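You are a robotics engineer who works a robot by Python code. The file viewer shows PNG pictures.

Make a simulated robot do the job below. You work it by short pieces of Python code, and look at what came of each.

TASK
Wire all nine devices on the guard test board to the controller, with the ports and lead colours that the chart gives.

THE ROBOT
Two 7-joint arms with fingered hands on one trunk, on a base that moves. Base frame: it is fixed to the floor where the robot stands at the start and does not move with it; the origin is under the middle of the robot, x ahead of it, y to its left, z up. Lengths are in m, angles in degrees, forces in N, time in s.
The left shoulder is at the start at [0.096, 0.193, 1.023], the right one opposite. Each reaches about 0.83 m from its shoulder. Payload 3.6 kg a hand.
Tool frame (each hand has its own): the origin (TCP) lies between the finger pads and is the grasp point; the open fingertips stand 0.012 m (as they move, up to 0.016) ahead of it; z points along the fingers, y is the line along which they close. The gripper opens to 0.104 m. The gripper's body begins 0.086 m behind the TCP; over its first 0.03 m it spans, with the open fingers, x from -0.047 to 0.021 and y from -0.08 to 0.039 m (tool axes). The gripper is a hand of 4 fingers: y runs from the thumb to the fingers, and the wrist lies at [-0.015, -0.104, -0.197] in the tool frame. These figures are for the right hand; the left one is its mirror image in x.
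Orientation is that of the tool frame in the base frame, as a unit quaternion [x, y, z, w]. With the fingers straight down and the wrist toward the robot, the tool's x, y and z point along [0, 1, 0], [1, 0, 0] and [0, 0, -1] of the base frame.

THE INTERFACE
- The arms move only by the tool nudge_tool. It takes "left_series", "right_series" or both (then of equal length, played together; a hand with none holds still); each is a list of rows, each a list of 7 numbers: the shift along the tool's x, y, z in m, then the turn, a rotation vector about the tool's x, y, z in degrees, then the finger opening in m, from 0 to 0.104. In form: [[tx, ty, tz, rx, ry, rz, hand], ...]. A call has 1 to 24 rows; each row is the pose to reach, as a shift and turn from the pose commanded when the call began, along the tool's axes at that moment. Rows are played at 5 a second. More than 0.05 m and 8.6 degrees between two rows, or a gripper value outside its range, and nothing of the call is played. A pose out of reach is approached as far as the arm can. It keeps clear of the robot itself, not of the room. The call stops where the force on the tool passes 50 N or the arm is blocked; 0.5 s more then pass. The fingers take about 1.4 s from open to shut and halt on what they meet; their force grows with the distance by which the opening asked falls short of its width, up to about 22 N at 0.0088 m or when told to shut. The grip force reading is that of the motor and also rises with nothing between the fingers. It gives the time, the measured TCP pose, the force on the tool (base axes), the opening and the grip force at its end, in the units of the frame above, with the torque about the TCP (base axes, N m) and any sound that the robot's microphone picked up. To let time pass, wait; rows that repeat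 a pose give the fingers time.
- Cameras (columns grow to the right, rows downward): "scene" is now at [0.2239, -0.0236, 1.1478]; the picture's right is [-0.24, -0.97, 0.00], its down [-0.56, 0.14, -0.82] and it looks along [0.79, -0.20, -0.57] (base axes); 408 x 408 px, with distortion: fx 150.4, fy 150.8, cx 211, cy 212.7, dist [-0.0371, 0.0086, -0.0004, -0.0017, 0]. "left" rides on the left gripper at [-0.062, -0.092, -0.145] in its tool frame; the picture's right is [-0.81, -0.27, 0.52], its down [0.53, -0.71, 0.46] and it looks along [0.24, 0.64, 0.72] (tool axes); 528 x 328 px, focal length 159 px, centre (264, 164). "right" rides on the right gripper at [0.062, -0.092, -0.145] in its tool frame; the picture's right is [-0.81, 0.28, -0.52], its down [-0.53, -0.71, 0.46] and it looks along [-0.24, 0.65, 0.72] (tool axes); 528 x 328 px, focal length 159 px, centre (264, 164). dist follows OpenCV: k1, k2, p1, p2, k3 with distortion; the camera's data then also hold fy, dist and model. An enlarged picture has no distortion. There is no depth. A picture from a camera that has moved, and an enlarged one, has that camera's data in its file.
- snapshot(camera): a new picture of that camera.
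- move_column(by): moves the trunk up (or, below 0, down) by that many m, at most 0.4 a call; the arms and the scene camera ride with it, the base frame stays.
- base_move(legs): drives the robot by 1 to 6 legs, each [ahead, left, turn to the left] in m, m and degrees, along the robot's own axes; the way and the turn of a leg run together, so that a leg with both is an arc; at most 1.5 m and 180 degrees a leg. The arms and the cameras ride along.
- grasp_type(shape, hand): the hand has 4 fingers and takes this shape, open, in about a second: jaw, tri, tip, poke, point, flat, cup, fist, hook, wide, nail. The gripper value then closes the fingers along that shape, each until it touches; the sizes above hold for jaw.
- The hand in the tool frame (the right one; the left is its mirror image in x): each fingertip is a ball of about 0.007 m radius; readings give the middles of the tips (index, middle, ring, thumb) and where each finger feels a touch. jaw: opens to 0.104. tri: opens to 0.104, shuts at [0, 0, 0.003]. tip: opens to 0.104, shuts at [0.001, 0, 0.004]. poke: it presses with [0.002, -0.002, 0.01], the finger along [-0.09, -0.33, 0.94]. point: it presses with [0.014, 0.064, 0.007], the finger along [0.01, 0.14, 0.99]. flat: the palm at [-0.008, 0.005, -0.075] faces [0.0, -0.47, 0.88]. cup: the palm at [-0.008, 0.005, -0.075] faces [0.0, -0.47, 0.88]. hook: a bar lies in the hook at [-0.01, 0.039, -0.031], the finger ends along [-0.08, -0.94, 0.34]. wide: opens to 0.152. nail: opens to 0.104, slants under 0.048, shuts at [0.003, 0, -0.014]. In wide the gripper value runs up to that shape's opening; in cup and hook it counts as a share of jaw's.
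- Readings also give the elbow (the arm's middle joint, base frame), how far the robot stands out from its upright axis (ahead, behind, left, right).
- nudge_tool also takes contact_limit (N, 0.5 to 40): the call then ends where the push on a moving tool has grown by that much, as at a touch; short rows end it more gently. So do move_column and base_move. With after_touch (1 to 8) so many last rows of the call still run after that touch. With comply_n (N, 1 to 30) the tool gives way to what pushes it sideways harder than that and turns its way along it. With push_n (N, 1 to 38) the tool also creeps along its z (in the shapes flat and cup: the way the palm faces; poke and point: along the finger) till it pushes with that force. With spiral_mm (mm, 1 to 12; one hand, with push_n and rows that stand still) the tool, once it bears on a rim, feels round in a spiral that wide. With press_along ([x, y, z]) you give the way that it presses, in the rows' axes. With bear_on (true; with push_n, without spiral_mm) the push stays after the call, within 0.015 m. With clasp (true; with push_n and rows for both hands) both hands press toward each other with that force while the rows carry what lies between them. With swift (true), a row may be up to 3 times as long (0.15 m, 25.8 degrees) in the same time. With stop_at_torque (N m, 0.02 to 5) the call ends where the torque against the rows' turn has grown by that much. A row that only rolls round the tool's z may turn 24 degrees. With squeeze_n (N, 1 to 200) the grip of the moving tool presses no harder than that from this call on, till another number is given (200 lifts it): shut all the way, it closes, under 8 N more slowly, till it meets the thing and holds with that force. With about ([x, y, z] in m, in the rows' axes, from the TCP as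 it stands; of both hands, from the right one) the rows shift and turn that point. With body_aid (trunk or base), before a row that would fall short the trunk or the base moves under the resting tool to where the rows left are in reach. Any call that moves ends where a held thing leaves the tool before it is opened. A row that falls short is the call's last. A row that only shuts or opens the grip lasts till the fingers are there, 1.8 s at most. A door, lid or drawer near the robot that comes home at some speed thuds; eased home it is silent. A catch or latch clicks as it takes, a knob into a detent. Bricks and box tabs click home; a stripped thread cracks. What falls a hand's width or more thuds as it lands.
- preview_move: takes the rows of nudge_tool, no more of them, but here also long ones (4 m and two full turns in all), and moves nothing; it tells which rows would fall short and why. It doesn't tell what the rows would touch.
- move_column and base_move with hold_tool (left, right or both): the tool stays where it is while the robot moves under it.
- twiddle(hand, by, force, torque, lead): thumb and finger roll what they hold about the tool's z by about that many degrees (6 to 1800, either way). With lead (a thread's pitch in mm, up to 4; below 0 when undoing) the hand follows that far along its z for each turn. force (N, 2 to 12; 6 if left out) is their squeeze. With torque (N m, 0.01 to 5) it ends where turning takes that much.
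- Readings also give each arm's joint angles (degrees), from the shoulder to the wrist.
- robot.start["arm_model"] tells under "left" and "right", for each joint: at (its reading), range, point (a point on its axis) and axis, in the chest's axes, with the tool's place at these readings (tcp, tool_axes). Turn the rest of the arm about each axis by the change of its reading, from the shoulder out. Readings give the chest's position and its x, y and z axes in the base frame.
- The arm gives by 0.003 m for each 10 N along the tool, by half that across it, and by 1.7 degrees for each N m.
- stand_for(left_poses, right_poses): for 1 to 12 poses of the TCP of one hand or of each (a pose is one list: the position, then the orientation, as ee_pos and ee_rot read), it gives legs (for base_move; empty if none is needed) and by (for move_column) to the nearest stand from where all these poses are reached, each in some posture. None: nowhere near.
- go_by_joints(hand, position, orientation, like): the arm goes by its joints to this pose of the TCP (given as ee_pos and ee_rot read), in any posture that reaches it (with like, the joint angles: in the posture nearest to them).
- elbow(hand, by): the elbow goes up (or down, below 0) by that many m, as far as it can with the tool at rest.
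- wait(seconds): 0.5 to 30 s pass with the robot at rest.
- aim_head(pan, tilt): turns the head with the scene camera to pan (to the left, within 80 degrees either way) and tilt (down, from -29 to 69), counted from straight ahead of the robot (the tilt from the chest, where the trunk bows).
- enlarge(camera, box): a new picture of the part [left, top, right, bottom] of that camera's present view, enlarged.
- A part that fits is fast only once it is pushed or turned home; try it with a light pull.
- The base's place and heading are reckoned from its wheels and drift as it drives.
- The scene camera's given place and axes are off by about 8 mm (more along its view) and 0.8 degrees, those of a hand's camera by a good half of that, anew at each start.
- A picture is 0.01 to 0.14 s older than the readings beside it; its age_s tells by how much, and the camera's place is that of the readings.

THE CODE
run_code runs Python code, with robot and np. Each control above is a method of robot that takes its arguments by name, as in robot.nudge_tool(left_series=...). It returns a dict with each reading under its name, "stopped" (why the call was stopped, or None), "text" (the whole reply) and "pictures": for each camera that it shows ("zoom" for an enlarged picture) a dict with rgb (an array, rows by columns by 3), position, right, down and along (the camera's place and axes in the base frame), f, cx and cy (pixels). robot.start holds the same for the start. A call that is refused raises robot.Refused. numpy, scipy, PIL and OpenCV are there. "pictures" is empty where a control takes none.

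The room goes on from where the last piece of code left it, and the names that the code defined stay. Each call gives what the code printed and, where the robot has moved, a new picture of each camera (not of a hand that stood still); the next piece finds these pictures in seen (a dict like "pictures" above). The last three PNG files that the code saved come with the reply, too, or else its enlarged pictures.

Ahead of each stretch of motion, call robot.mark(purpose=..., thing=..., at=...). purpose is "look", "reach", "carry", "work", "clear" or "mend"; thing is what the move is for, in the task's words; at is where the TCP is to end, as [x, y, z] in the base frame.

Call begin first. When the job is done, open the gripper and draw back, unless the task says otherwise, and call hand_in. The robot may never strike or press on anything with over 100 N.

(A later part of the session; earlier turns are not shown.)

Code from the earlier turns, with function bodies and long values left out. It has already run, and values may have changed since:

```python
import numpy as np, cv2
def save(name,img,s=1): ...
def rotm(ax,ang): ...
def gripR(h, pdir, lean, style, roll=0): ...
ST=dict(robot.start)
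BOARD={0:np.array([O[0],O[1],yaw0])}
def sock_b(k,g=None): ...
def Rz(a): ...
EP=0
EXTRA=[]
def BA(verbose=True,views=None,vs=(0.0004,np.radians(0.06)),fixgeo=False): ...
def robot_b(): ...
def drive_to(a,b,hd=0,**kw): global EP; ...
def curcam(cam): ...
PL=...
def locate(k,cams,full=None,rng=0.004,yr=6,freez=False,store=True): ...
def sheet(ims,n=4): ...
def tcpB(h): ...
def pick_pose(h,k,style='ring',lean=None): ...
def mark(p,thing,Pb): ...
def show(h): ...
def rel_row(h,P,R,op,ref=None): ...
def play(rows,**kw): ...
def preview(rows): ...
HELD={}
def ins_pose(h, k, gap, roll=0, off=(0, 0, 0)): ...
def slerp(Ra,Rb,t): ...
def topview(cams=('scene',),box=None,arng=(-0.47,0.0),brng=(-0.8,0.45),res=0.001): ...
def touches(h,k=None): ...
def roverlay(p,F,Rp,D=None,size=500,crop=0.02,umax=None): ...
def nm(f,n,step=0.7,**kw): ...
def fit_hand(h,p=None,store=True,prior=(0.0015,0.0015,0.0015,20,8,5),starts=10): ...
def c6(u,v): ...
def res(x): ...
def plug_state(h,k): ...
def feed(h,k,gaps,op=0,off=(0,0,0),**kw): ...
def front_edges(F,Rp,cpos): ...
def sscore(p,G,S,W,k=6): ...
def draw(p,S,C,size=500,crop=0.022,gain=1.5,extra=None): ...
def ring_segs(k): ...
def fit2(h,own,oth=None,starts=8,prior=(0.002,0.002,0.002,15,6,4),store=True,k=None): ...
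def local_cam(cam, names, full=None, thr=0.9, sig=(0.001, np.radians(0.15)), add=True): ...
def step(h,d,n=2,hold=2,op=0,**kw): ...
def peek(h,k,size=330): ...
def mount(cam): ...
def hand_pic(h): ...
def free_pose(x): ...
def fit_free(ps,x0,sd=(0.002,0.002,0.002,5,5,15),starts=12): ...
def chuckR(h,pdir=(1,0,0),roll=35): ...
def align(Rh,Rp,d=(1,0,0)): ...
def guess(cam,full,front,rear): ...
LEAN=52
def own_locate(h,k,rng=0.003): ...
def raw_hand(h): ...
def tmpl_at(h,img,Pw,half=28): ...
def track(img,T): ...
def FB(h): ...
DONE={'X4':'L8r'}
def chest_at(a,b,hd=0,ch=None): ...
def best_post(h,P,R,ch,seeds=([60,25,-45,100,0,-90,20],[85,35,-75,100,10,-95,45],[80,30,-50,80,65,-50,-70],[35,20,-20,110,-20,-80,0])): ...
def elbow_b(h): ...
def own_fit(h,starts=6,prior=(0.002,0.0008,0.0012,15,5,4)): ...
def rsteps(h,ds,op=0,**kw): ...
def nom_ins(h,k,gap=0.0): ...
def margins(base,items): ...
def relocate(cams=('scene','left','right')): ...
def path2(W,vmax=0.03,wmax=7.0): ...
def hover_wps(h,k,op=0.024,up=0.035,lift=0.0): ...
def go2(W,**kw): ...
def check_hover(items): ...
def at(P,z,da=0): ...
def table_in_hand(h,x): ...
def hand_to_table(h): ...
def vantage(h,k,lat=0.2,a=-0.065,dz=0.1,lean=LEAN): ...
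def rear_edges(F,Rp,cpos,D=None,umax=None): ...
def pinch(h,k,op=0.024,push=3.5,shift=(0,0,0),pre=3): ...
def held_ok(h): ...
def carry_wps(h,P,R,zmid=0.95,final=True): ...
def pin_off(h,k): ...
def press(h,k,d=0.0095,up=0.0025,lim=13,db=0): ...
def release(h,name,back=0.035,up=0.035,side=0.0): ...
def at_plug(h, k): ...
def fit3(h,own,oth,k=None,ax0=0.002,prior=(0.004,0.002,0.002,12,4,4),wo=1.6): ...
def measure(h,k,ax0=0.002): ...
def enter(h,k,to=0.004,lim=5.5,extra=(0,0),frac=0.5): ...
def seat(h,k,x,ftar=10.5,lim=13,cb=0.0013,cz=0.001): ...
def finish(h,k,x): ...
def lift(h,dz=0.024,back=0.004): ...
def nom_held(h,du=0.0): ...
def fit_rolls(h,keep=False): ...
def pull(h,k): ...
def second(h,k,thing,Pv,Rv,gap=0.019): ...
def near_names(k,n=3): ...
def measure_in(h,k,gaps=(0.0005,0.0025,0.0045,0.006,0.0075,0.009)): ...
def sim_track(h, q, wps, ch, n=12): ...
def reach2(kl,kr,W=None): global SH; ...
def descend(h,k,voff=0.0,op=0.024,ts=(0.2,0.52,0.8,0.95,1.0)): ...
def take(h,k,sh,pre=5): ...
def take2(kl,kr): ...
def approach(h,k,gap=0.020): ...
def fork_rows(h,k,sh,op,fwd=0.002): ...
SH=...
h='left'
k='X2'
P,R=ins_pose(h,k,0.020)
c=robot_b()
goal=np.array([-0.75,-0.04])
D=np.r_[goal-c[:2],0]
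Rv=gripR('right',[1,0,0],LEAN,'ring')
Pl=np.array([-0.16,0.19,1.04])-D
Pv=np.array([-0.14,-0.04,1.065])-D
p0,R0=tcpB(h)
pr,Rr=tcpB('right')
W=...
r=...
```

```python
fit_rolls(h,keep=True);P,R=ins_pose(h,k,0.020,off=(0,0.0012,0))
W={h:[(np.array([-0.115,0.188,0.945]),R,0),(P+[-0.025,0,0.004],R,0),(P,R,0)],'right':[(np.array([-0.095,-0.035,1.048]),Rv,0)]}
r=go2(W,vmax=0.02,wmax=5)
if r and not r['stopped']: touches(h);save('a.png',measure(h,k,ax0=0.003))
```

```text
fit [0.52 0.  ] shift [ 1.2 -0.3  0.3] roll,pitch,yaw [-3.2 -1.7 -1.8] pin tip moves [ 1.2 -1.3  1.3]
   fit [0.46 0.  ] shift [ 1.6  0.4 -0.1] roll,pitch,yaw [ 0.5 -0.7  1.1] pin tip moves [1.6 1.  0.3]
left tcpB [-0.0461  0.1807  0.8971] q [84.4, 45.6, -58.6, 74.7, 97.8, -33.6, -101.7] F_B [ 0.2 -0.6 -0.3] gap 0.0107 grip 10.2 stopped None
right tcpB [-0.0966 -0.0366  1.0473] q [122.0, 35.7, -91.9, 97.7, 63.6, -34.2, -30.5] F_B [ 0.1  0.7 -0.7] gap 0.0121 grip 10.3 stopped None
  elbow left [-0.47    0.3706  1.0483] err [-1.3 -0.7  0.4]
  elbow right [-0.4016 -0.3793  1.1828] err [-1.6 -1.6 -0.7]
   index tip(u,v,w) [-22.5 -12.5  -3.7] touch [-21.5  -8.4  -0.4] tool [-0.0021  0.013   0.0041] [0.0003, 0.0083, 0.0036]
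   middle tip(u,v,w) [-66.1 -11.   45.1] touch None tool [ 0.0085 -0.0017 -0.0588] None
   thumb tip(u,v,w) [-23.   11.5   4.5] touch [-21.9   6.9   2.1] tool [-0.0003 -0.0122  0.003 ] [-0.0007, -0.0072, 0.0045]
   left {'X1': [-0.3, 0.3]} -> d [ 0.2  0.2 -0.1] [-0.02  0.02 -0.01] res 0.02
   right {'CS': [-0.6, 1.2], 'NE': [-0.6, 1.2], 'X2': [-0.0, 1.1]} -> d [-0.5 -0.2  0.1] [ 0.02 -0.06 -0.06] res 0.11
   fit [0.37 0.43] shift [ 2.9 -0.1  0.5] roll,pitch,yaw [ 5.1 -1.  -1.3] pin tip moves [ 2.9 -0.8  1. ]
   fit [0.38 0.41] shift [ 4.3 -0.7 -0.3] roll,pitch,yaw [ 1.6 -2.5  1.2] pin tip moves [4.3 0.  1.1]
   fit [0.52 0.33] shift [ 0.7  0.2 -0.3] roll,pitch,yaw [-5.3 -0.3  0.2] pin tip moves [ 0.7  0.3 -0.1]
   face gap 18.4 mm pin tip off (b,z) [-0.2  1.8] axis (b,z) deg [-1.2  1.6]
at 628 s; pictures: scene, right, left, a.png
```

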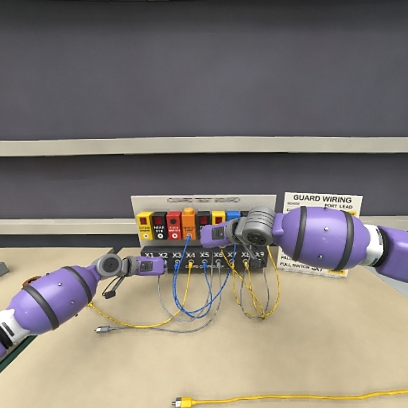

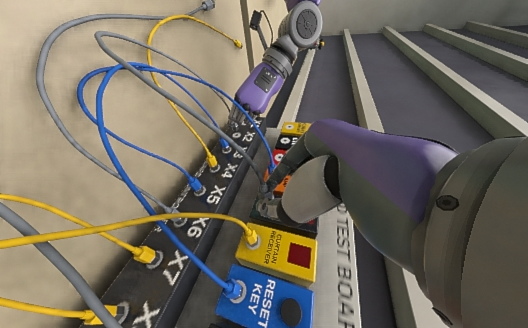

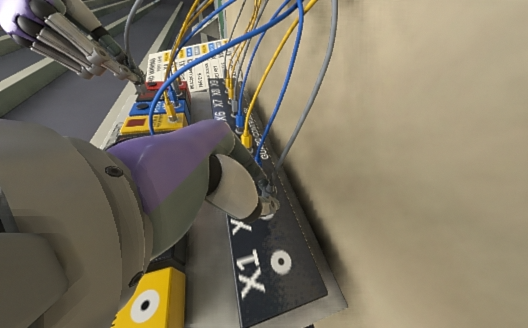

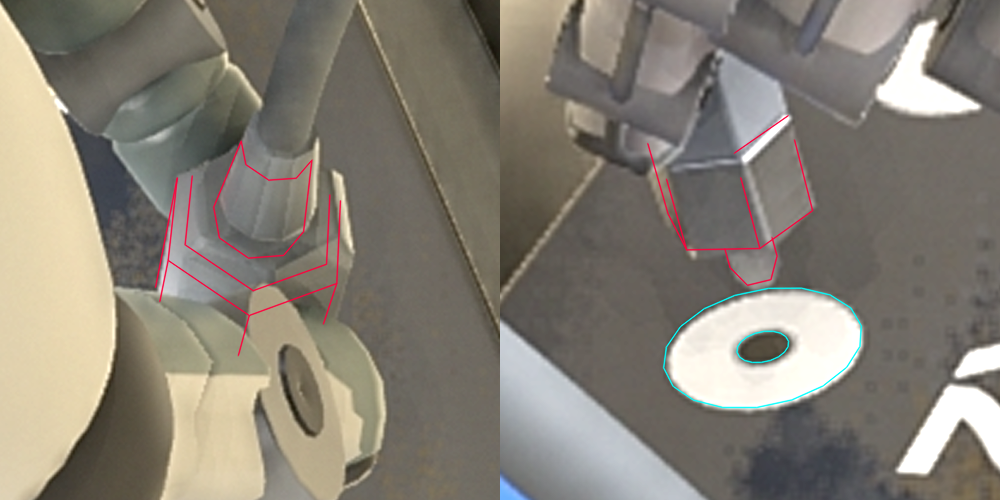

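```python
F,Rp=HELD[h];HELD[h]=(F-Rp[:,1]*0.0012-Rp[:,2]*0.001,Rp@rotm([1,0,0],np.radians(-11)))
b=fit2(h,hand_pic(h),None,starts=5,prior=(0.001,0.002,0.002,5,4,4));save('b.png',b)
save('a.png',measure(h,k,ax0=0.0005))
```

```text
fit [0.51 0.  ] shift [-0.6  0.7 -0.3] roll,pitch,yaw [-0.7 -1.2  2.1] pin tip moves [-0.6  1.8  0.3]
   fit [0.51 0.  ] shift [-0.6  0.7 -0.3] roll,pitch,yaw [-0.8 -1.2  2.1] pin tip moves [-0.6  1.9  0.3]
   left {'X1': [-0.3, 0.3]} -> d [ 0.2  0.2 -0.1] [-0.02  0.02 -0.01] res 0.02
   right {'CS': [-0.6, 1.2], 'NE': [-0.6, 1.2], 'X2': [-0.0, 1.2]} -> d [-0.5 -0.2  0.1] [ 0.02 -0.06 -0.06] res 0.10
   fit [0.46 0.44] shift [ 2.3 -0.7 -0.1] roll,pitch,yaw [ 2.1 -2.6  1.4] pin tip moves [2.3 0.1 1.3]
   fit [0.46 0.44] shift [ 2.3 -0.7 -0.1] roll,pitch,yaw [ 2.1 -2.6  1.4] pin tip moves [2.3 0.1 1.3]
   fit [0.46 0.44] shift [ 2.3 -0.7  0.1] roll,pitch,yaw [ 3.3 -2.   1.6] pin tip moves [2.3 0.2 1.2]
   face gap 16.8 mm pin tip off (b,z) [1.  1.9] axis (b,z) deg [3.4 3.9]
at 628 s; pictures: b.png, a.png
```

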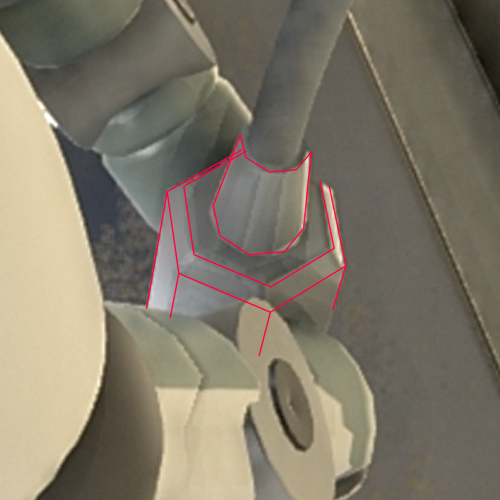

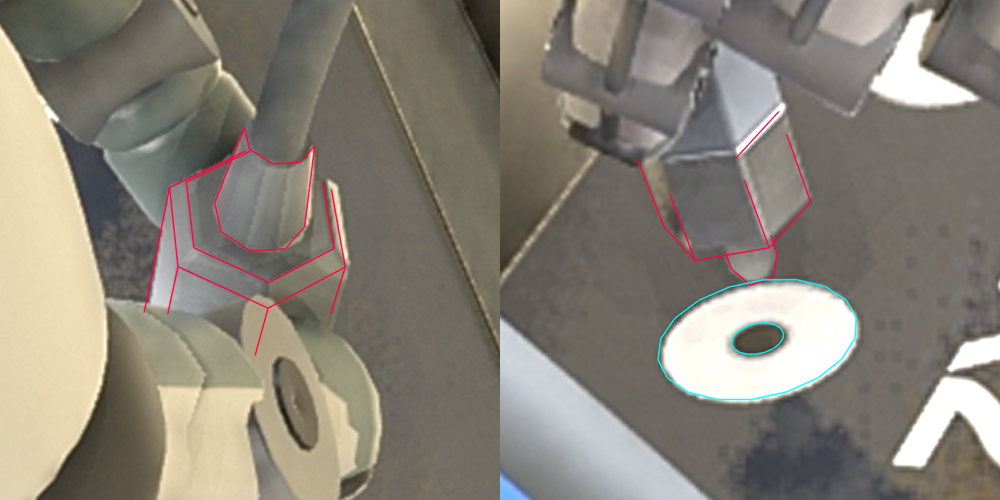

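```python
mark('work','grey lead, press plug into X2',ins_pose(h,k,0.0)[0])
enter(h,k,frac=0.4,extra=(0.0004,0.0003));x,im=measure_in(h,k);save('a.png',im)
```

```text
left tcpB [-0.0323  0.1822  0.8952] q [86.0, 42.1, -56.8, 67.5, 101.8, -39.0, -108.2] F_B [0.5 2.2 0.7] gap 0.0108 grip 19.8 stopped None
   index tip(u,v,w) [-29.3 -10.1  -4.8] touch [-29.8  -5.8  -1.8] tool [-0.0045  0.0129  0.0042] [-0.0038, 0.0079, 0.0027]
   middle tip(u,v,w) [-67.5 -11.6  48.9] touch None tool [ 0.0085 -0.0017 -0.0588] None
   thumb tip(u,v,w) [-26.6  12.4   6.9] touch [-27.5   7.8   2.9] tool [-0.0003 -0.0122  0.003 ] [-0.0025, -0.0066, 0.004]
   face gap 3.0 mm pin tip off (b,z) [ 1.2 -1.2] axis (b,z) deg [1.6 2.2]
   left {'X1': [0.3, -0.2]} -> d [-0.2 -0.1  0.1] [ 0.01 -0.02  0.01] res 0.02
   right {'CS': [-0.6, 1.3], 'NE': [-0.6, 1.3]} -> d [-0.5 -0.2  0. ] [ 0.03 -0.08 -0.01] res 0.06
   in-hole fit 1.11 gap 6.5 yaw -1.0 pitch 5.4 roll -19 [0.4 0.1]
   in-hole fit 1.11 gap 6.6 yaw -1.0 pitch 5.4 roll -19 [0.4 0.1]
   in-hole fit 1.11 gap 6.5 yaw -0.9 pitch 5.5 roll -18 [0.5 0.2]
at 631 s; pictures: scene, left, a.png
```

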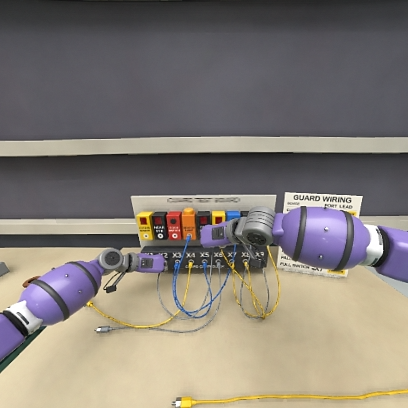

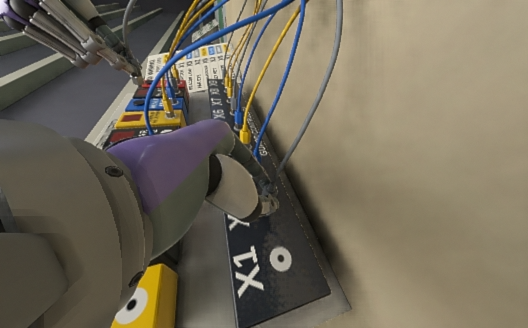

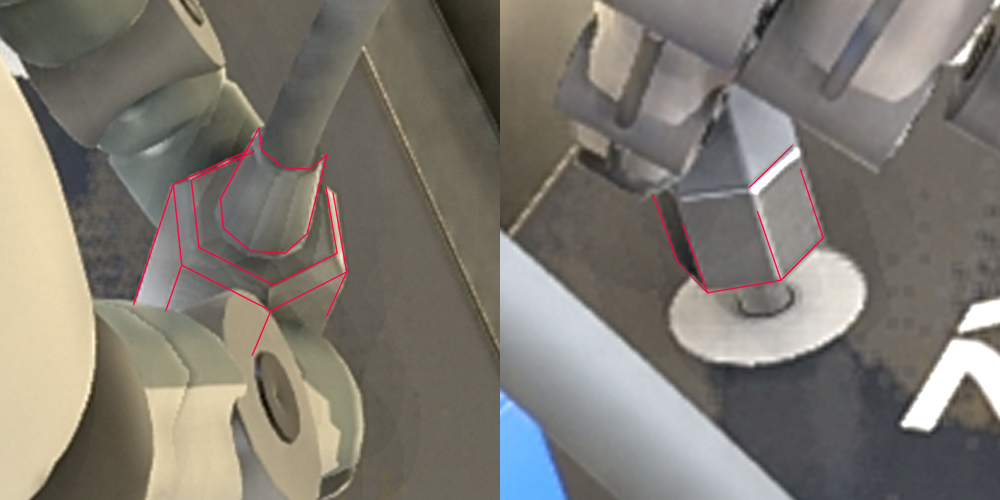

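```python
x2=x.copy();x2[2]-=1.2;x2[1]+=0.5
ok,x=finish(h,k,x2);print(ok)
```

```text
seat [11.9  1.5  3.3]
>>> heard: snap
left tcpB [-0.0245  0.1813  0.8991] q [87.3, 40.1, -56.2, 63.9, 102.4, -41.0, -109.8] F_B [-8.6 -1.9 -0.9] gap 0.0104 grip 21.6 stopped None
   index tip(u,v,w) [-29.3  -9.7  -3.5] touch [-28.6  -7.2  -0.7] tool [-0.0037  0.0121  0.0034] [-0.0019, 0.0089, 0.0026]
   middle tip(u,v,w) [-67.5 -11.6  48.9] touch None tool [ 0.0085 -0.0017 -0.0588] None
   thumb tip(u,v,w) [-28.9  11.7   4.2] touch [-28.1   6.7   3.1] tool [-0.0035 -0.0106  0.0029] [-0.0025, -0.0055, 0.0032]
left tcpB [-0.0266  0.1799  0.8981] q [86.6, 40.9, -56.4, 65.8, 101.5, -39.7, -108.6] F_B [ 1.6  0.2 -0.7] gap 0.0102 grip 9.9 stopped None
pull 1.6 N
   left {'X1': [-0.3, 0.6]} -> d [ 0.5  0.1 -0.1] [-0.01  0.03 -0.02] res 0.03
   right {'CS': [-0.6, 1.3], 'NE': [-0.5, 1.3]} -> d [-0.5 -0.2  0.1] [ 0.03 -0.08 -0.02] res 0.06
   in-hole fit 1.15 gap 0.2 yaw 1.5 pitch 1.0 roll -22 [-0.3  0.2]
   in-hole fit 0.94 gap 4.2 yaw -2.7 pitch -2.2 roll -21 [-0.3 -0.4]
   in-hole fit 0.90 gap 4.4 yaw -2.0 pitch -1.7 roll -18 [0.3 0.1]
True
at 635 s; pictures: scene, left, a.png
```

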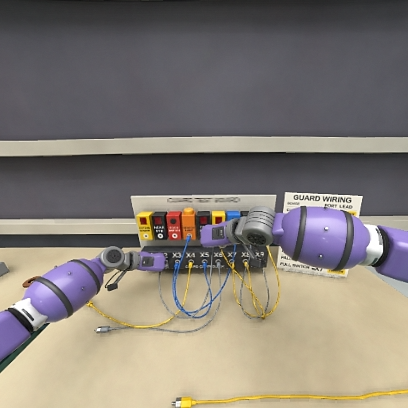

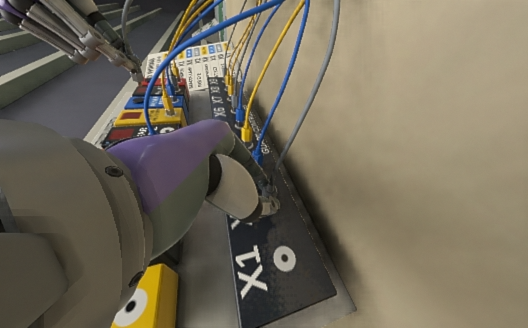

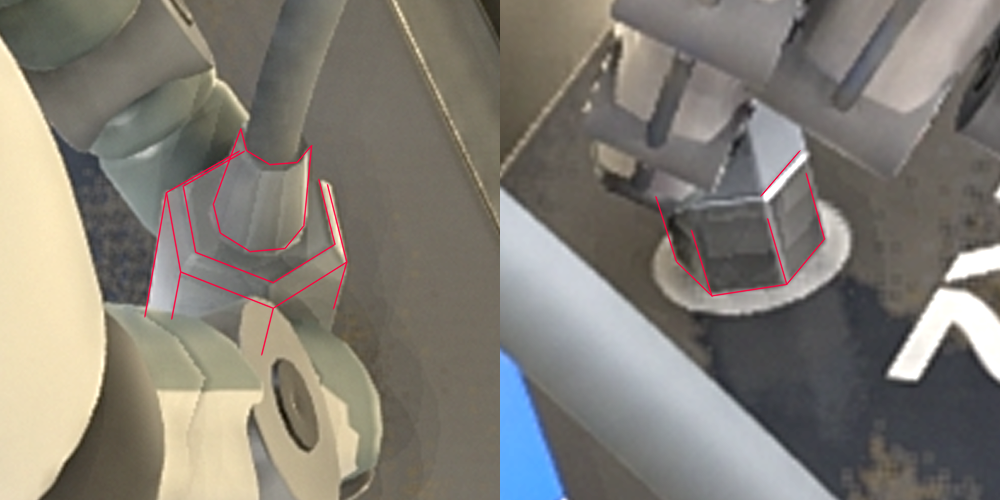

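```python
release('left','grey lead, plug in X2');DONE['X2']='L1l'
h='right';k='FE'
second(h,k,'grey lead, plug to the far eye',*vantage('left',k,lat=0.24,a=-0.085,dz=0.06),gap=0.018)
```

```text
left tcpB [-0.064   0.18    0.9306] q [87.6, 49.7, -59.5, 80.8, 97.7, -37.6, -96.3] F_B [ 0.3 -0.2  0. ] gap 0.0282 grip 0.0 stopped None
   fit [0.52 0.  ] shift [ 0.1 -0.5  0.4] roll,pitch,yaw [ 6.3 -6.2 -0.4] pin tip moves [-0.1 -0.8  3.8]
   fit [0.42 0.  ] shift [-0.2  0.3 -1. ] roll,pitch,yaw [-2.4  0.3  3.1] pin tip moves [-0.3  2.  -1.2]
right tcpB [-0.0393  0.0003  1.0278] q [120.9, 22.2, -92.7, 74.7, 81.5, -32.1, -48.1] F_B [-0.7 -0.8 -0.2] gap 0.0125 grip 9.9 stopped None
left tcpB [-0.0837  0.2402  1.0846] q [101.0, 58.2, -53.7, 84.0, 103.2, -54.4, -91.9] F_B [1.  0.5 0. ] gap 0.0282 grip 0.0 stopped None
  elbow right [-0.374  -0.3139  1.1787] err [1.3 1.1 0.7]
  elbow left [-0.4954  0.4174  1.1257] err [1.3 0.2 1.4]
   index tip(u,v,w) [-19.9  10.8  -3.2] touch [-19.    7.6  -1.1] tool [0.0008 0.0122 0.0043] [-0.0005, 0.0085, 0.0043]
   middle tip(u,v,w) [-61.2  11.9  48.6] touch None tool [-0.0078 -0.0038 -0.0595] None
   thumb tip(u,v,w) [-20.9 -10.7   6.6] touch [-21.3  -7.2   3.6] tool [-0.0004 -0.0114  0.0021] [0.0012, -0.0071, 0.0029]
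   right {'NE': [-1.8, 0.1]} -> d [ 0.1 -0.5 -0.1] [ 0.07  0.02 -0.01] res 0.05
   left {'NE': [-0.1, -0.1], 'DS': [-0.2, -0.2], 'FE': [-0.4, -0.1]} -> d [-0.1  0.   0.2] [-0.02  0.    0.  ] res 0.05
   fit [0.5  0.49] shift [ 2.1  0.7 -0.9] roll,pitch,yaw [ 1.  -1.2 -0.1] pin tip moves [ 2.1  0.6 -0.3]
   fit [0.5  0.49] shift [ 2.   0.7 -0.9] roll,pitch,yaw [-0.4 -1.2  0.1] pin tip moves [ 2.   0.7 -0.2]
   fit [0.49 0.49] shift [ 3.5  1.3 -1.5] roll,pitch,yaw [ 2.5 -2.5 -0.8] pin tip moves [ 3.5  0.8 -0.1]
   face gap 14.7 mm pin tip off (b,z) [2.  0.8] axis (b,z) deg [-0.1  1.5]
at 640 s; pictures: scene, right, left, a.png
```

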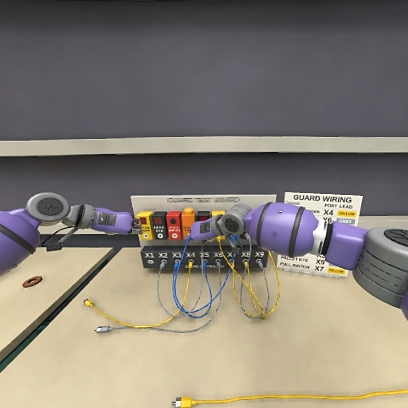

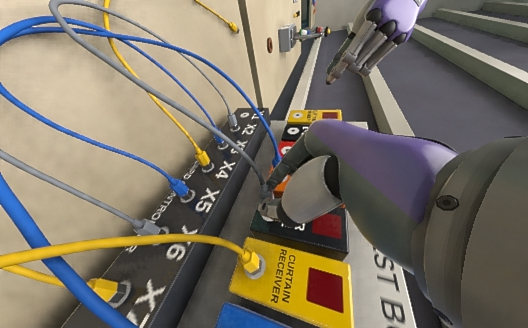

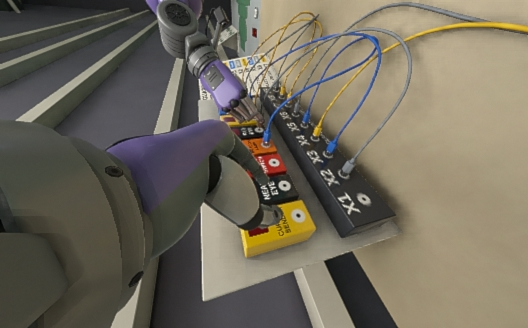

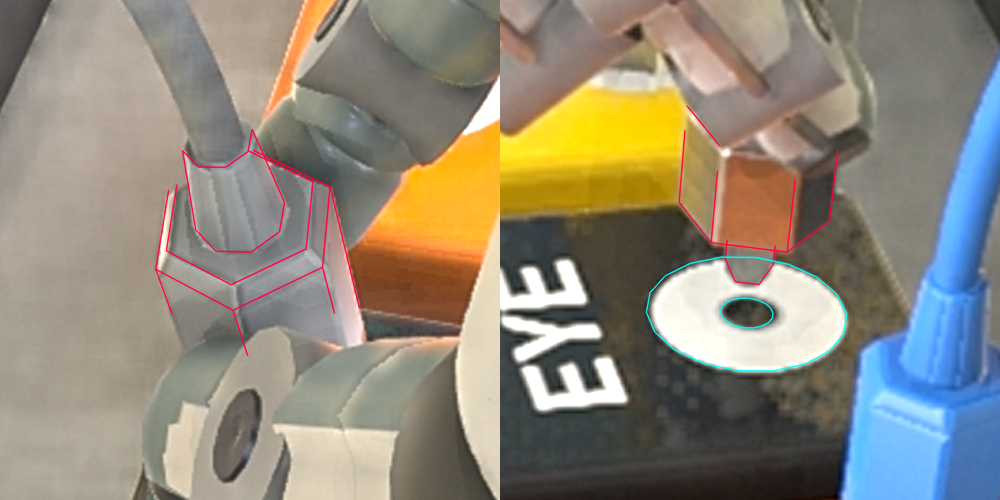

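```python
mark('work','grey lead, press plug into the far eye',ins_pose(h,k,0.0)[0])
enter(h,k,frac=0.3);x,im=measure_in(h,k);save('a.png',im)
```

```text
right tcpB [-0.0324 -0.0026  1.0284] q [120.2, 21.4, -91.2, 71.4, 85.8, -33.3, -53.8] F_B [-0.2 -1.4  0.7] gap 0.0138 grip 17.8 stopped stopped in row 6 (right hand): the force on the tool changed by as much as was asked; the commanded pose now lies on the row's line, as far along as the tool got
   index tip(u,v,w) [-25.    8.1  -5.6] touch [-26.    6.1  -3.1] tool [0.0055 0.0113 0.0046] [0.005, 0.0086, 0.0028]
   middle tip(u,v,w) [-62.3  12.   50.2] touch None tool [-0.0078 -0.0038 -0.0595] None
   thumb tip(u,v,w) [-22.8 -11.3   7.7] touch [-23.9  -7.9   3.7] tool [-0.0004 -0.0114  0.0021] [0.0023, -0.0069, 0.0031]
   face gap 7.9 mm pin tip off (b,z) [-0.6  0.9] axis (b,z) deg [0.3 0.5]
   right {'NE': [-0.9, -0.6]} -> d [ 0.4 -0.2 -0.1] [0.03 0.05 0.01] res 0.02
   left {'NE': [0.0, -0.2], 'DS': [-0.0, -0.2]} -> d [-0.1  0.   0.1] [-0.01 -0.01 -0.  ] res 0.03
   in-hole fit 1.06 gap 9.4 yaw 6.3 pitch 3.5 roll 8 [0.  0.4]
   in-hole fit 1.06 gap 9.4 yaw 6.2 pitch 3.4 roll 8 [-0.   0.4]
   in-hole fit 0.96 gap 8.1 yaw 5.9 pitch 3.4 roll 6 [0.3 0.2]
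at 642 s; pictures: scene, right, a.png
```

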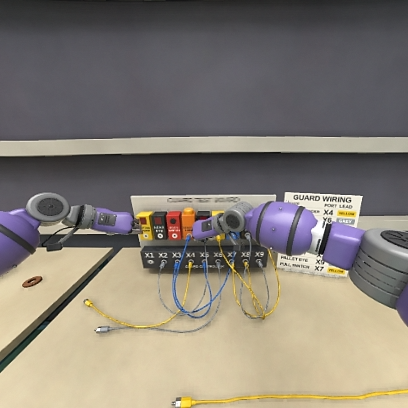

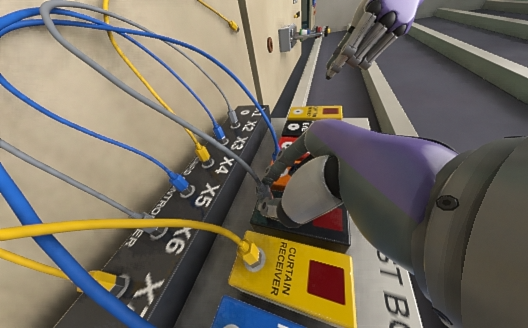

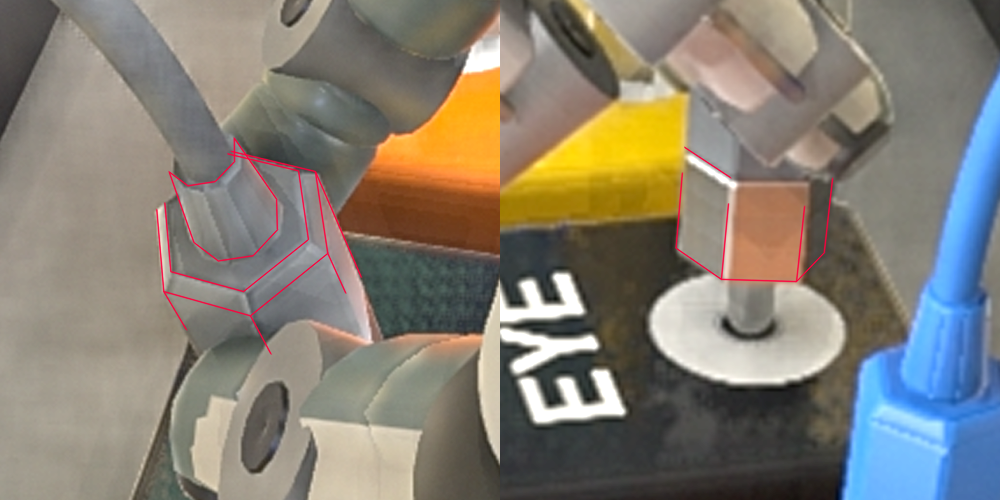

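```python
def held_from_in(h,k,x):
    Rp=Rz(np.radians(x[1]))@rotm([0,1,0],-np.radians(x[2]))@rotm([1,0,0],np.radians(x[3]));Fb=sock_b(k)+[0,x[4],x[5]]-Rp[:,0]*x[0]
    p,R=tcpB(h);HELD[h]=(R.T@(Fb-p),R.T@Rp)
held_from_in(h,k,x);save('a.png',measure(h,k,ax0=0.0));touches(h)
```

```text
right {'NE': [-0.6, -0.8]} -> d [ 0.5 -0.1 -0.1] [0.02 0.06 0.01] res 0.04
   left {'NE': [-0.1, -0.1], 'DS': [-0.2, -0.2]} -> d [-0.1  0.1  0.1] [-0.02 -0.01 -0.01] res 0.06
   fit [0.47 0.48] shift [0.1 0.  0. ] roll,pitch,yaw [0.2 0.4 0.4] pin tip moves [ 0.1  0.3 -0.2]
   fit [0.47 0.48] shift [0.1 0.  0. ] roll,pitch,yaw [0.2 0.4 0.4] pin tip moves [ 0.1  0.3 -0.2]
   fit [0.44 0.48] shift [ 1.2  0.1 -0.1] roll,pitch,yaw [ 4.4  1.3 -0.4] pin tip moves [ 1.1 -0.1 -0.9]
   face gap 9.2 mm pin tip off (b,z) [0.4 0.3] axis (b,z) deg [6.7 3.1]
   index tip(u,v,w) [-22.5  11.9  -2.2] touch [-23.7   9.6  -0.2] tool [0.0055 0.0113 0.0046] [0.005, 0.0086, 0.0028]
   middle tip(u,v,w) [-58.7   9.   54.3] touch None tool [-0.0078 -0.0038 -0.0595] None
   thumb tip(u,v,w) [-22.5  -9.8   7. ] touch [-23.3  -5.6   3.7] tool [-0.0004 -0.0114  0.0021] [0.0023, -0.0069, 0.0031]
at 642 s; pictures: a.png
```

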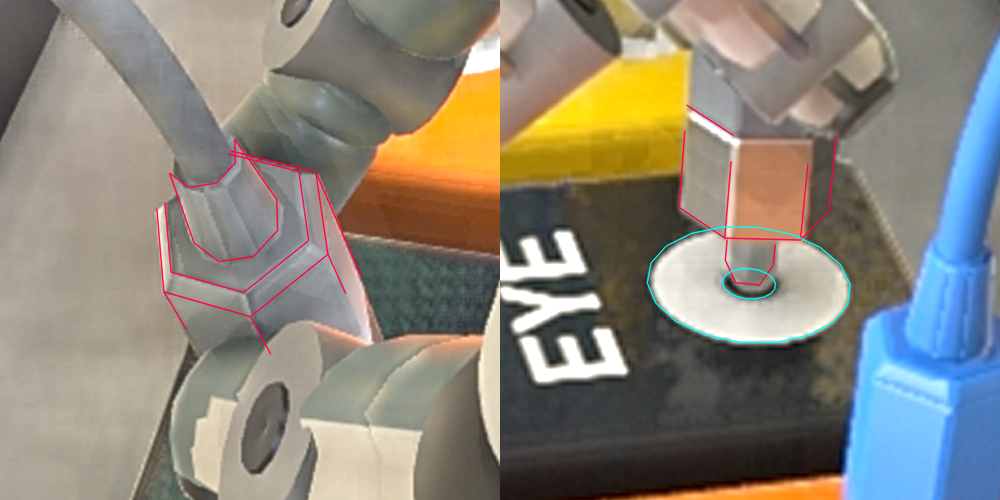

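```python
r=rsteps(h,[[0.0012,0.001,0.0003],[0.0028,0.0018,0.0006],[0.0045,0.002,0.0008],[0.0055,0.002,0.0008],[0.0055,0.002,0.0008]],contact_limit=7)
touches(h);x,im=measure_in(h,k);save('a.png',im)
```

```text
right tcpB [-0.0285  0.0022  1.0275] q [119.8, 20.2, -90.5, 69.3, 87.2, -33.6, -55.7] F_B [-4.7  0.2  0.2] gap 0.0132 grip 22.2 stopped None
   index tip(u,v,w) [-20.4  12.6   2.4] touch [-20.8   8.    2.4] tool [0.0008 0.0115 0.0027] [0.0011, 0.007, 0.0032]
   middle tip(u,v,w) [-58.7   9.   54.3] touch None tool [-0.0078 -0.0038 -0.0595] None
   thumb tip(u,v,w) [-24.3  -9.5   4.4] touch [-23.8  -5.2   3.6] tool [ 0.0026 -0.0109  0.0026] [0.0028, -0.0065, 0.0027]
   right {'NE': [1.2, -0.6]} -> d [0.3 0.4 0. ] [-0.05  0.03  0.02] res 0.02
   left {'NE': [0.1, -0.1], 'DS': [-0.0, -0.2]} -> d [-0.1 -0.   0.1] [-0.01 -0.01 -0.  ] res 0.04
   in-hole fit 1.10 gap 6.0 yaw -5.2 pitch 1.3 roll 23 [ 0.6 -0.1]
   in-hole fit 1.09 gap 5.9 yaw -5.5 pitch 1.7 roll 23 [0.5 0.1]
   in-hole fit 0.91 gap 3.6 yaw -7.5 pitch 0.8 roll 9 [0.1 0.3]
at 644 s; pictures: scene, right, a.png
```

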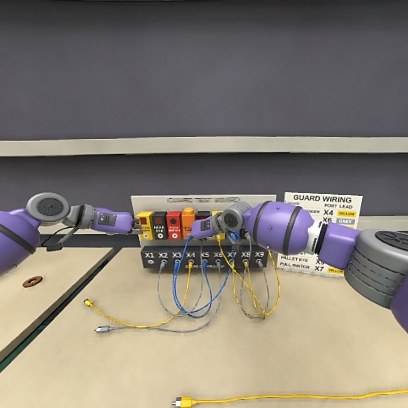

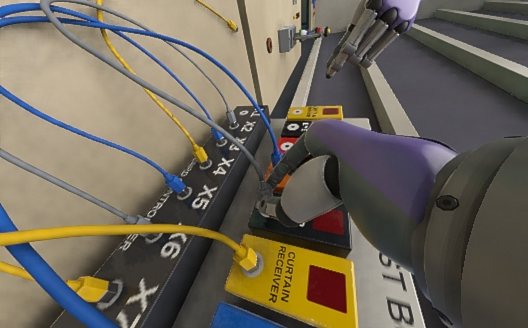

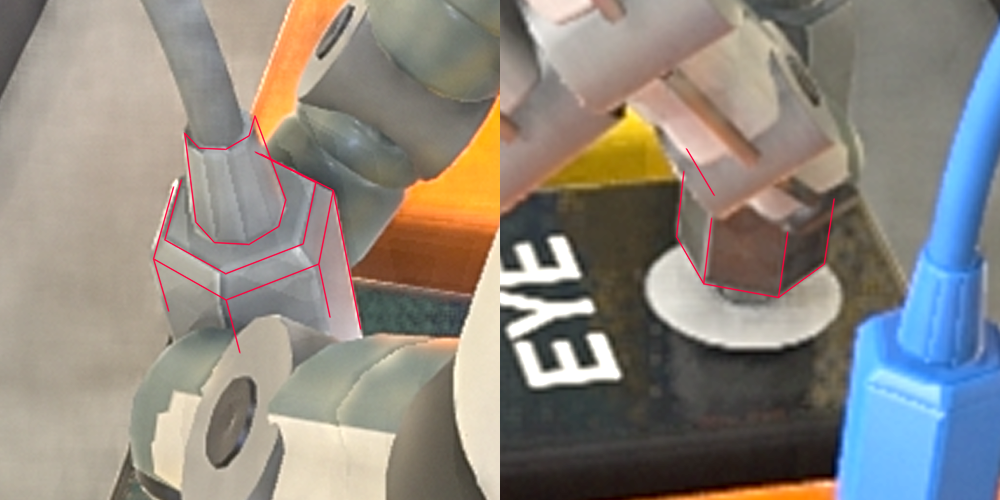

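```python
ok,x=finish(h,k,x);print(ok)
```

```text
seat [ 8.7 -3.4  1.3]
>>> heard: snap
right tcpB [-0.0225 -0.0009  1.0303] q [119.3, 19.3, -89.2, 66.5, 89.6, -34.6, -59.6] F_B [-10.4   1.5  -0.9] gap 0.0122 grip 22.0 stopped None
   index tip(u,v,w) [-20.5  12.3   0.5] touch [-21.3  11.    1.1] tool [0.0022 0.0115 0.004 ] [0.0023, 0.0101, 0.0033]
   middle tip(u,v,w) [-58.7   9.   54.3] touch None tool [-0.0078 -0.0038 -0.0595] None
   thumb tip(u,v,w) [-24.3  -9.5   4.4] touch [-24.8  -3.8   3.3] tool [ 0.0026 -0.0109  0.0026] [0.0036, -0.0052, 0.002]
right tcpB [-0.0254 -0.0018  1.0274] q [119.4, 20.2, -89.9, 68.6, 87.5, -33.9, -56.9] F_B [ 3.2 -0.3 -0.3] gap 0.0122 grip 22.7 stopped None
pull 3.2 N
   right {'NE': [0.7, 0.7], 'DS': [0.7, 0.6]} -> d [-0.4  0.3  0. ] [-0.02 -0.05 -0.01] res 0.05
   left {'NE': [0.1, -0.8], 'DS': [0.1, -0.8]} -> d [-0.5  0.  -0. ] [ 0.   -0.06  0.01] res 0.03
   in-hole fit 1.10 gap 0.0 yaw 1.4 pitch 1.1 roll 16 [0.2 0.1]
   in-hole fit 0.95 gap 3.9 yaw 4.3 pitch -0.3 roll 19 [-0.1  0.3]
   in-hole fit 0.89 gap 10.4 yaw 11.2 pitch -5.0 roll 10 [ 1.4 -0.8]
True
at 646 s; pictures: scene, right, a.png
```

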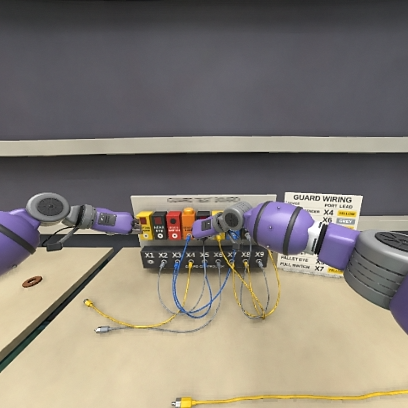

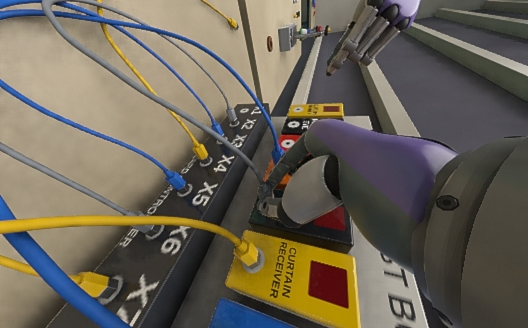

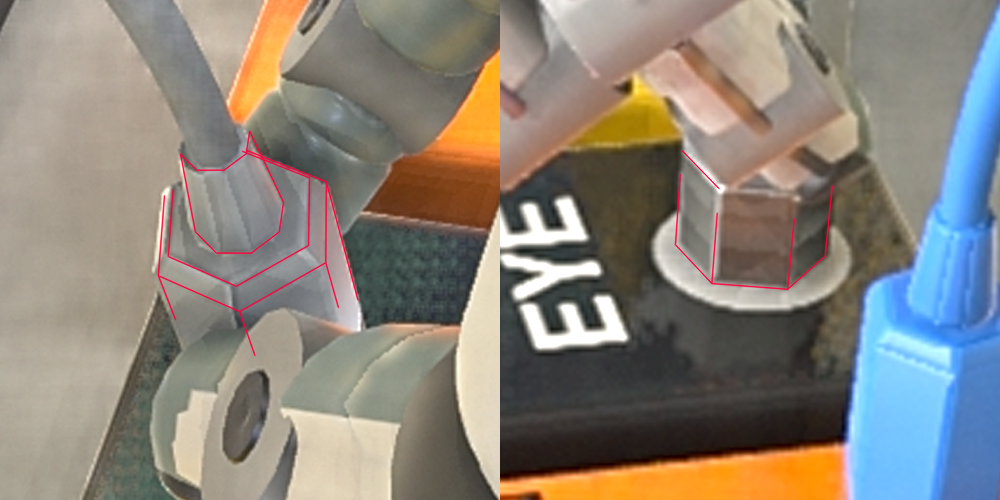

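```python
release('right','grey lead, plug in the far eye',back=0.05,up=0.04);DONE['FE']='L1r'
mark('reach','yellow lead, both plugs',pick_pose('left','L2l')[0])
r=drive_to(-0.878,-0.245,0);relocate()
full={c:curcam(c) for c in ('scene',)}
IM=[]
for k in ('L2l','L2r'):
    ims,x=locate(k,['scene'],full,rng=0.006);IM+=ims
save('a.png',sheet(IM,2))
save('b.png',topview(arng=(-0.5,0.02),brng=(-0.75,0.55),res=0.00125))
W={'left':hover_wps('left','L2l',up=0.025,lift=0.015),'right':hover_wps('right','L2r',up=0.025,lift=0.01)}
rows=path2(W);print(len(rows['left']),preview(rows))
```

```text
right tcpB [-0.074  -0.0012  1.0681] q [125.8, 26.5, -92.1, 84.6, 80.0, -36.6, -40.9] F_B [ 0.4 -0.3  0.5] gap 0.0291 grip 0.1 stopped None
drive [-0.134 -0.216] 0.0 stopped None now [-0.8794 -0.2448  0.2245]
scene f 509.1 {'X1': 0.95} mean off [ 0.  -1.   1.6]
left f 284.8 {'DS': 0.98} mean off [-0.  -0.7  1.5]
right f 336.3 {'CS': 0.95, 'NE': 0.96, 'X1': 0.92} mean off [-0.  -2.9  1.9]
robot [-0.8857 -0.2369 -0.2761] board [ 1.1543  0.0574 -0.4298]
L2l [-0.3964  0.0528 91.299 ] score 0.62 moved [-1.5  3.8]
L2r [ -0.3817  -0.5476 -88.859 ] score 0.59 moved [-7.4  3.5]
16 every row is in reach
left fingertips at the last pose, as now bent (base frame): [[0.826, 0.24, 0.853], [0.788, 0.218, 0.892], [0.787, 0.223, 0.909], [0.784, 0.257, 0.854]]
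right fingertips at the last pose, as now bent (base frame): [[0.608, -0.269, 0.854], [0.598, -0.226, 0.893], [0.593, -0.229, 0.91], [0.567, -0.25, 0.855]]
at 652 s; pictures: scene, right, left, a.png, b.png
```

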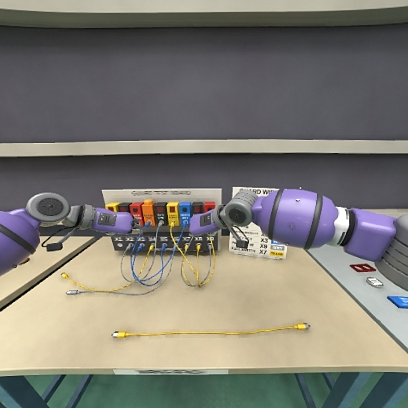

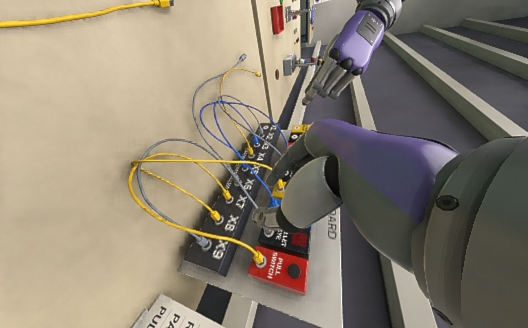

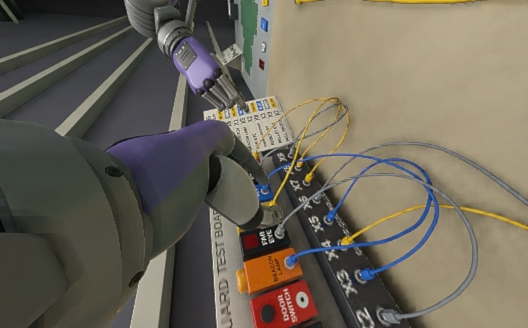

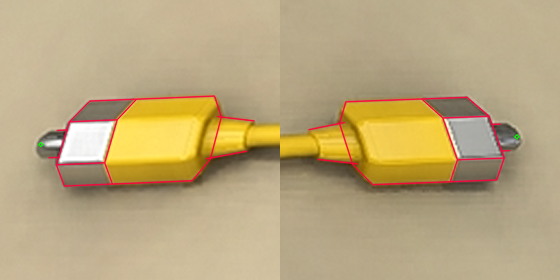

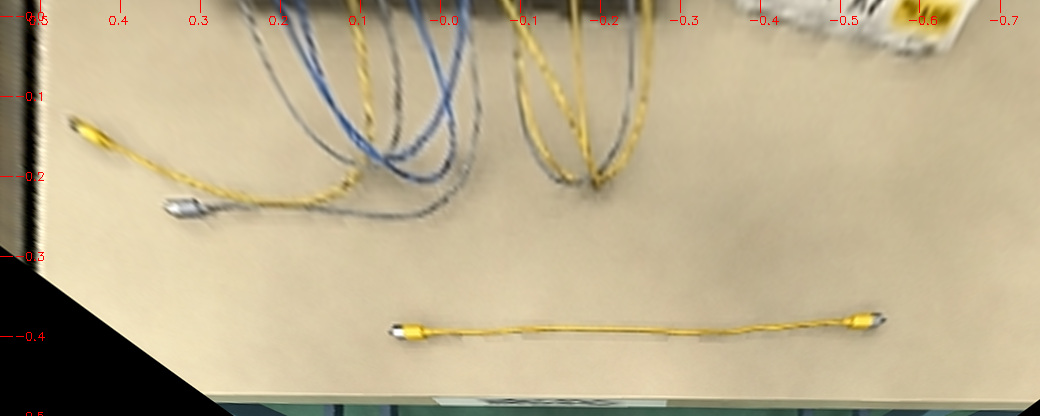

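```python
def odo(g,B):
    es=sorted(B);out=[]
    for e0,e1 in zip(es[:-1],es[1:]):
        if e1>=EP0: out+=list((B[e1]-B[e0])/[0.003,0.003,np.radians(0.1)])
    return np.array(out+[0.0])
EP0=EP;EXTRA.append(odo);BA(verbose=False);print(robot_b(),BOARD[EP])
for k in ('L2l','L2r'): ims,x=locate(k,['scene'],full,rng=0.008)
print(reach2('L2l','L2r'))
```

```text
[-0.8811 -0.2455  0.282 ] [ 1.1523  0.0584 -0.4395]
L2l [-0.3947  0.049  91.7979] score 0.62 moved [ 1.7 -3.8]
L2r [ -0.374   -0.5511 -88.0756] score 0.59 moved [ 7.7 -3.6]
left tcpB [-0.396   0.0209  0.8562] q [71.3, 40.8, -68.7, 116.1, -5.5, -113.6, 34.8] F_B [-0.  -0.4  0.3] gap 0.0225 grip 0.1 stopped None
right tcpB [-0.3747 -0.528   0.8563] q [99.4, 45.2, -101.7, 114.6, 14.2, -104.8, 54.7] F_B [ 0.1 -0.2  0.7] gap 0.0236 grip 0.1 stopped None
  elbow left [-0.6342  0.1273  0.9868] err [-2.2 -1.4  0.7]
  elbow right [-0.5881 -0.6428  1.0813] err [ 0.2 -3.5  0.8]
left tcpB [-0.3939  0.0236  0.8314] q [69.4, 40.0, -69.3, 112.1, -6.7, -110.4, 36.4] F_B [-0.  -0.4 -0.9] gap 0.0225 grip 0.1 stopped None
right tcpB [-0.3758 -0.5248  0.8305] q [96.5, 43.1, -102.5, 111.1, 12.1, -104.1, 56.3] F_B [-0.3  0.6  0.6] gap 0.0236 grip 0.0 stopped None
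   fit [0.59 0.  ] shift [0.5 1.5 1.3] roll,pitch,yaw [-1.1  0.2 -0.9] pin tip moves [0.5 1.  1.2]
   fit [0.59 0.  ] shift [0.5 1.5 1.3] roll,pitch,yaw [-1.2  0.2 -0.9] pin tip moves [0.5 1.  1.2]
   tips middle (u,v,w) [-23.6  -1.4   2.9] plug [-0.3959  0.0494 90.9183] z 0.8262
   touch None
   fit [0.59 0.  ] shift [-0.1  0.8  1. ] roll,pitch,yaw [ 1.7 -0.2  1.3] pin tip moves [-0.1  1.6  1.1]
   fit [0.59 0.  ] shift [-0.2  0.8  1. ] roll,pitch,yaw [ 1.7 -0.1  1.4] pin tip moves [-0.2  1.6  1.1]
   tips middle (u,v,w) [-23.7  -1.5   2.4] plug [ -0.3727  -0.551  -86.7285] z 0.8261
   touch None
{'left': array([-0.001 ,  0.0011,  0.    ]), 'right': array([ 0.0011, -0.0011,  0.    ])}
True
at 657 s; pictures: scene, right, left, a.png
```

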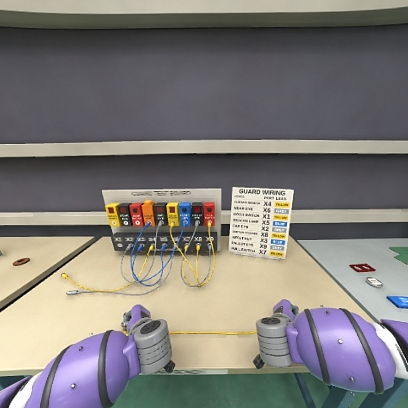

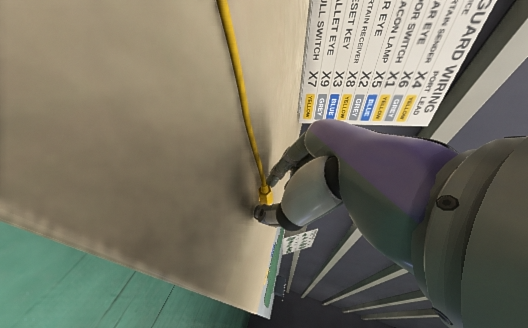

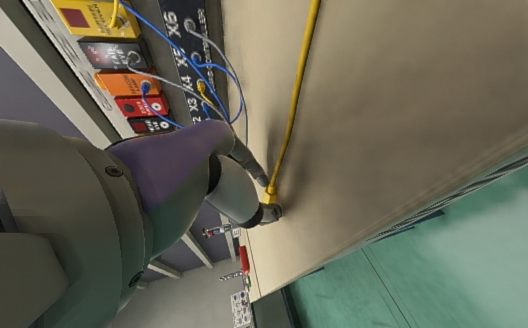

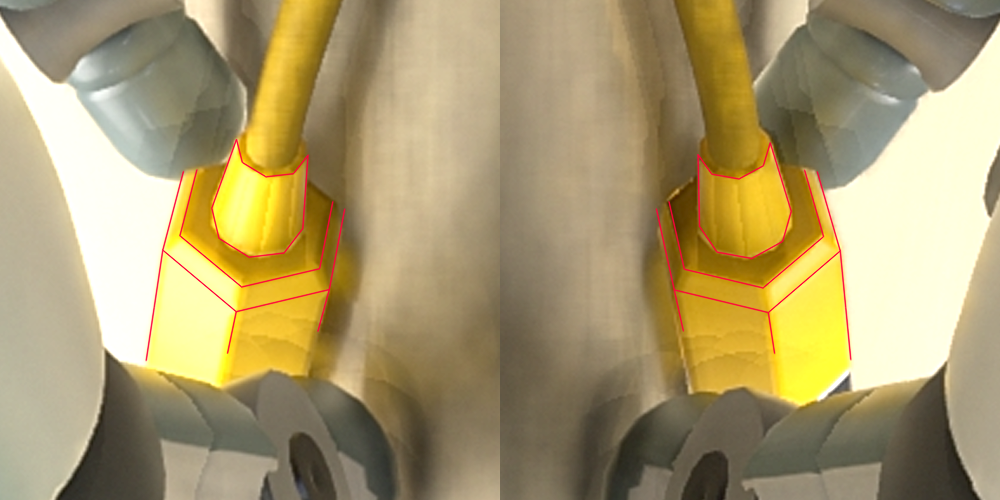

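```python
print(take2('L2l','L2r'))
PL['L6l']=[-0.2311,0.3185,89.2];PL['L8l']=[-0.143,0.446,65]
for base in [(-0.735,0.015,0),(-0.735,0.0,0),(-0.725,0.01,0)]: margins(base,[('left','X1'),('right','DS'),('left','L6l'),('left','L8l'),('left','NE'),('left','CS')])
```

```text
right tcpB [-0.372  -0.5247  0.8307] q [96.4, 43.0, -102.4, 110.5, 11.7, -103.7, 56.3] F_B [0.2 0.7 4.3] gap 0.0069 grip 21.9 stopped None
   index tip(u,v,w) [-22.8  15.3   3.1] touch [-21.2  12.    2.8] tool [0.0003 0.0132 0.004 ] [-0.0005, 0.0099, 0.0055]
   middle tip(u,v,w) [-61.4  -0.   43.9] touch None tool [-0.0089 -0.003  -0.0511] None
   thumb tip(u,v,w) [-23.8  -8.9   3.9] touch [-23.9  -4.3   2.4] tool [-0.0003 -0.011   0.0032] [0.0011, -0.0064, 0.004]
right tcpB [-0.3727 -0.5216  0.8531] q [98.2, 43.7, -100.5, 113.3, 13.7, -106.1, 54.1] F_B [-0.4 -0.1  0. ] gap 0.0062 grip 10.0 stopped None
   fit [0.61 0.  ] shift [-0.8  0.5 -1.1] roll,pitch,yaw [ 1.9  0.2 -0.3] pin tip moves [-0.8  0.3 -1.2]
   fit [0.61 0.  ] shift [-0.8  0.5 -1.1] roll,pitch,yaw [ 1.9  0.2 -0.3] pin tip moves [-0.8  0.3 -1.2]
   index tip(u,v,w) [-20.5  10.6  -2.1] touch [-20.7   7.1   0.4] tool [0.0007 0.0124 0.0053] [-0.0004, 0.0084, 0.0042]
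   middle tip(u,v,w) [-65.9   8.2  45.6] touch None tool [-0.0087 -0.0018 -0.0583] None
   thumb tip(u,v,w) [-23.3 -13.7   5.2] touch [-22.9  -9.2   2.7] tool [ 0.0013 -0.013   0.0025] [0.0021, -0.008, 0.0036]
left tcpB [-0.3934  0.0249  0.8305] q [69.2, 40.3, -69.4, 112.1, -7.1, -110.2, 36.6] F_B [0.9 0.1 3.4] gap 0.0091 grip 22.3 stopped None
   index tip(u,v,w) [-19.7 -16.1   3. ] touch [-20.1 -14.1   1.5] tool [0.0008 0.0141 0.0051] [-0.0006, 0.0121, 0.0058]
   middle tip(u,v,w) [-56.5   0.8  42.8] touch None tool [ 0.0099 -0.0035 -0.0481] None
   thumb tip(u,v,w) [-22.6   9.8   3.6] touch [-22.3   4.7   2.1] tool [-0.0001 -0.0119  0.0029] [-0.0012, -0.0068, 0.004]
left tcpB [-0.3936  0.0211  0.852 ] q [70.7, 40.1, -67.9, 114.8, -5.7, -113.2, 34.2] F_B [ 0.2  0.8 -0.6] gap 0.0088 grip 9.9 stopped None
   fit [0.67 0.  ] shift [-0.3 -1.2 -0.3] roll,pitch,yaw [ 0.3  1.3 -0.7] pin tip moves [-0.3 -1.6 -1. ]
   fit [0.67 0.  ] shift [-0.3 -1.2 -0.3] roll,pitch,yaw [ 0.2  1.3 -0.7] pin tip moves [-0.3 -1.6 -1. ]
   index tip(u,v,w) [-20.  -12.8  -0.6] touch [-19.8  -8.4   0.7] tool [0.     0.0131 0.0038] [0.0005, 0.0085, 0.0038]
   middle tip(u,v,w) [-65.9  -7.3  45.9] touch None tool [ 0.0093 -0.002  -0.0593] None
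   thumb tip(u,v,w) [-21.8  11.4   3.6] touch [-21.6   7.1   1.5] tool [-0.0011 -0.0115  0.003 ] [-0.0021, -0.0069, 0.0038]
True
(-0.735, 0.015, 0) l X1: m61 q4 69 q6 -46 ez 1.01 | r DS: m34 q4 69 q6 -35 ez 1.14 | l L6l: m30 q4 111 q6 -85 ez 0.86 | l L8l: m43 q4 101 q6 -54 ez 1.07 | l NE: m64 q4 80 q6 -46 ez 1.08 | l CS: m65 q4 76 q6 -50 ez 1.08
(-0.735, 0.0, 0) l X1: m58 q4 67 q6 -48 ez 1.01 | r DS: m32 q4 67 q6 -35 ez 1.14 | l L6l: m31 q4 111 q6 -84 ez 0.86 | l L8l: m44 q4 100 q6 -52 ez 1.07 | l NE: m65 q4 79 q6 -47 ez 1.08 | l CS: m64 q4 74 q6 -51 ez 1.08
(-0.725, 0.01, 0) l X1: m62 q4 72 q6 -46 ez 1.01 | r DS: m35 q4 72 q6 -36 ez 1.13 | l L6l: m31 q4 113 q6 -84 ez 0.86 | l L8l: m41 q4 103 q6 -54 ez 1.07 | l NE: m61 q4 83 q6 -46 ez 1.08 | l CS: m65 q4 79 q6 -50 ez 1.08
at 663 s; pictures: scene, right, left, a.png
```

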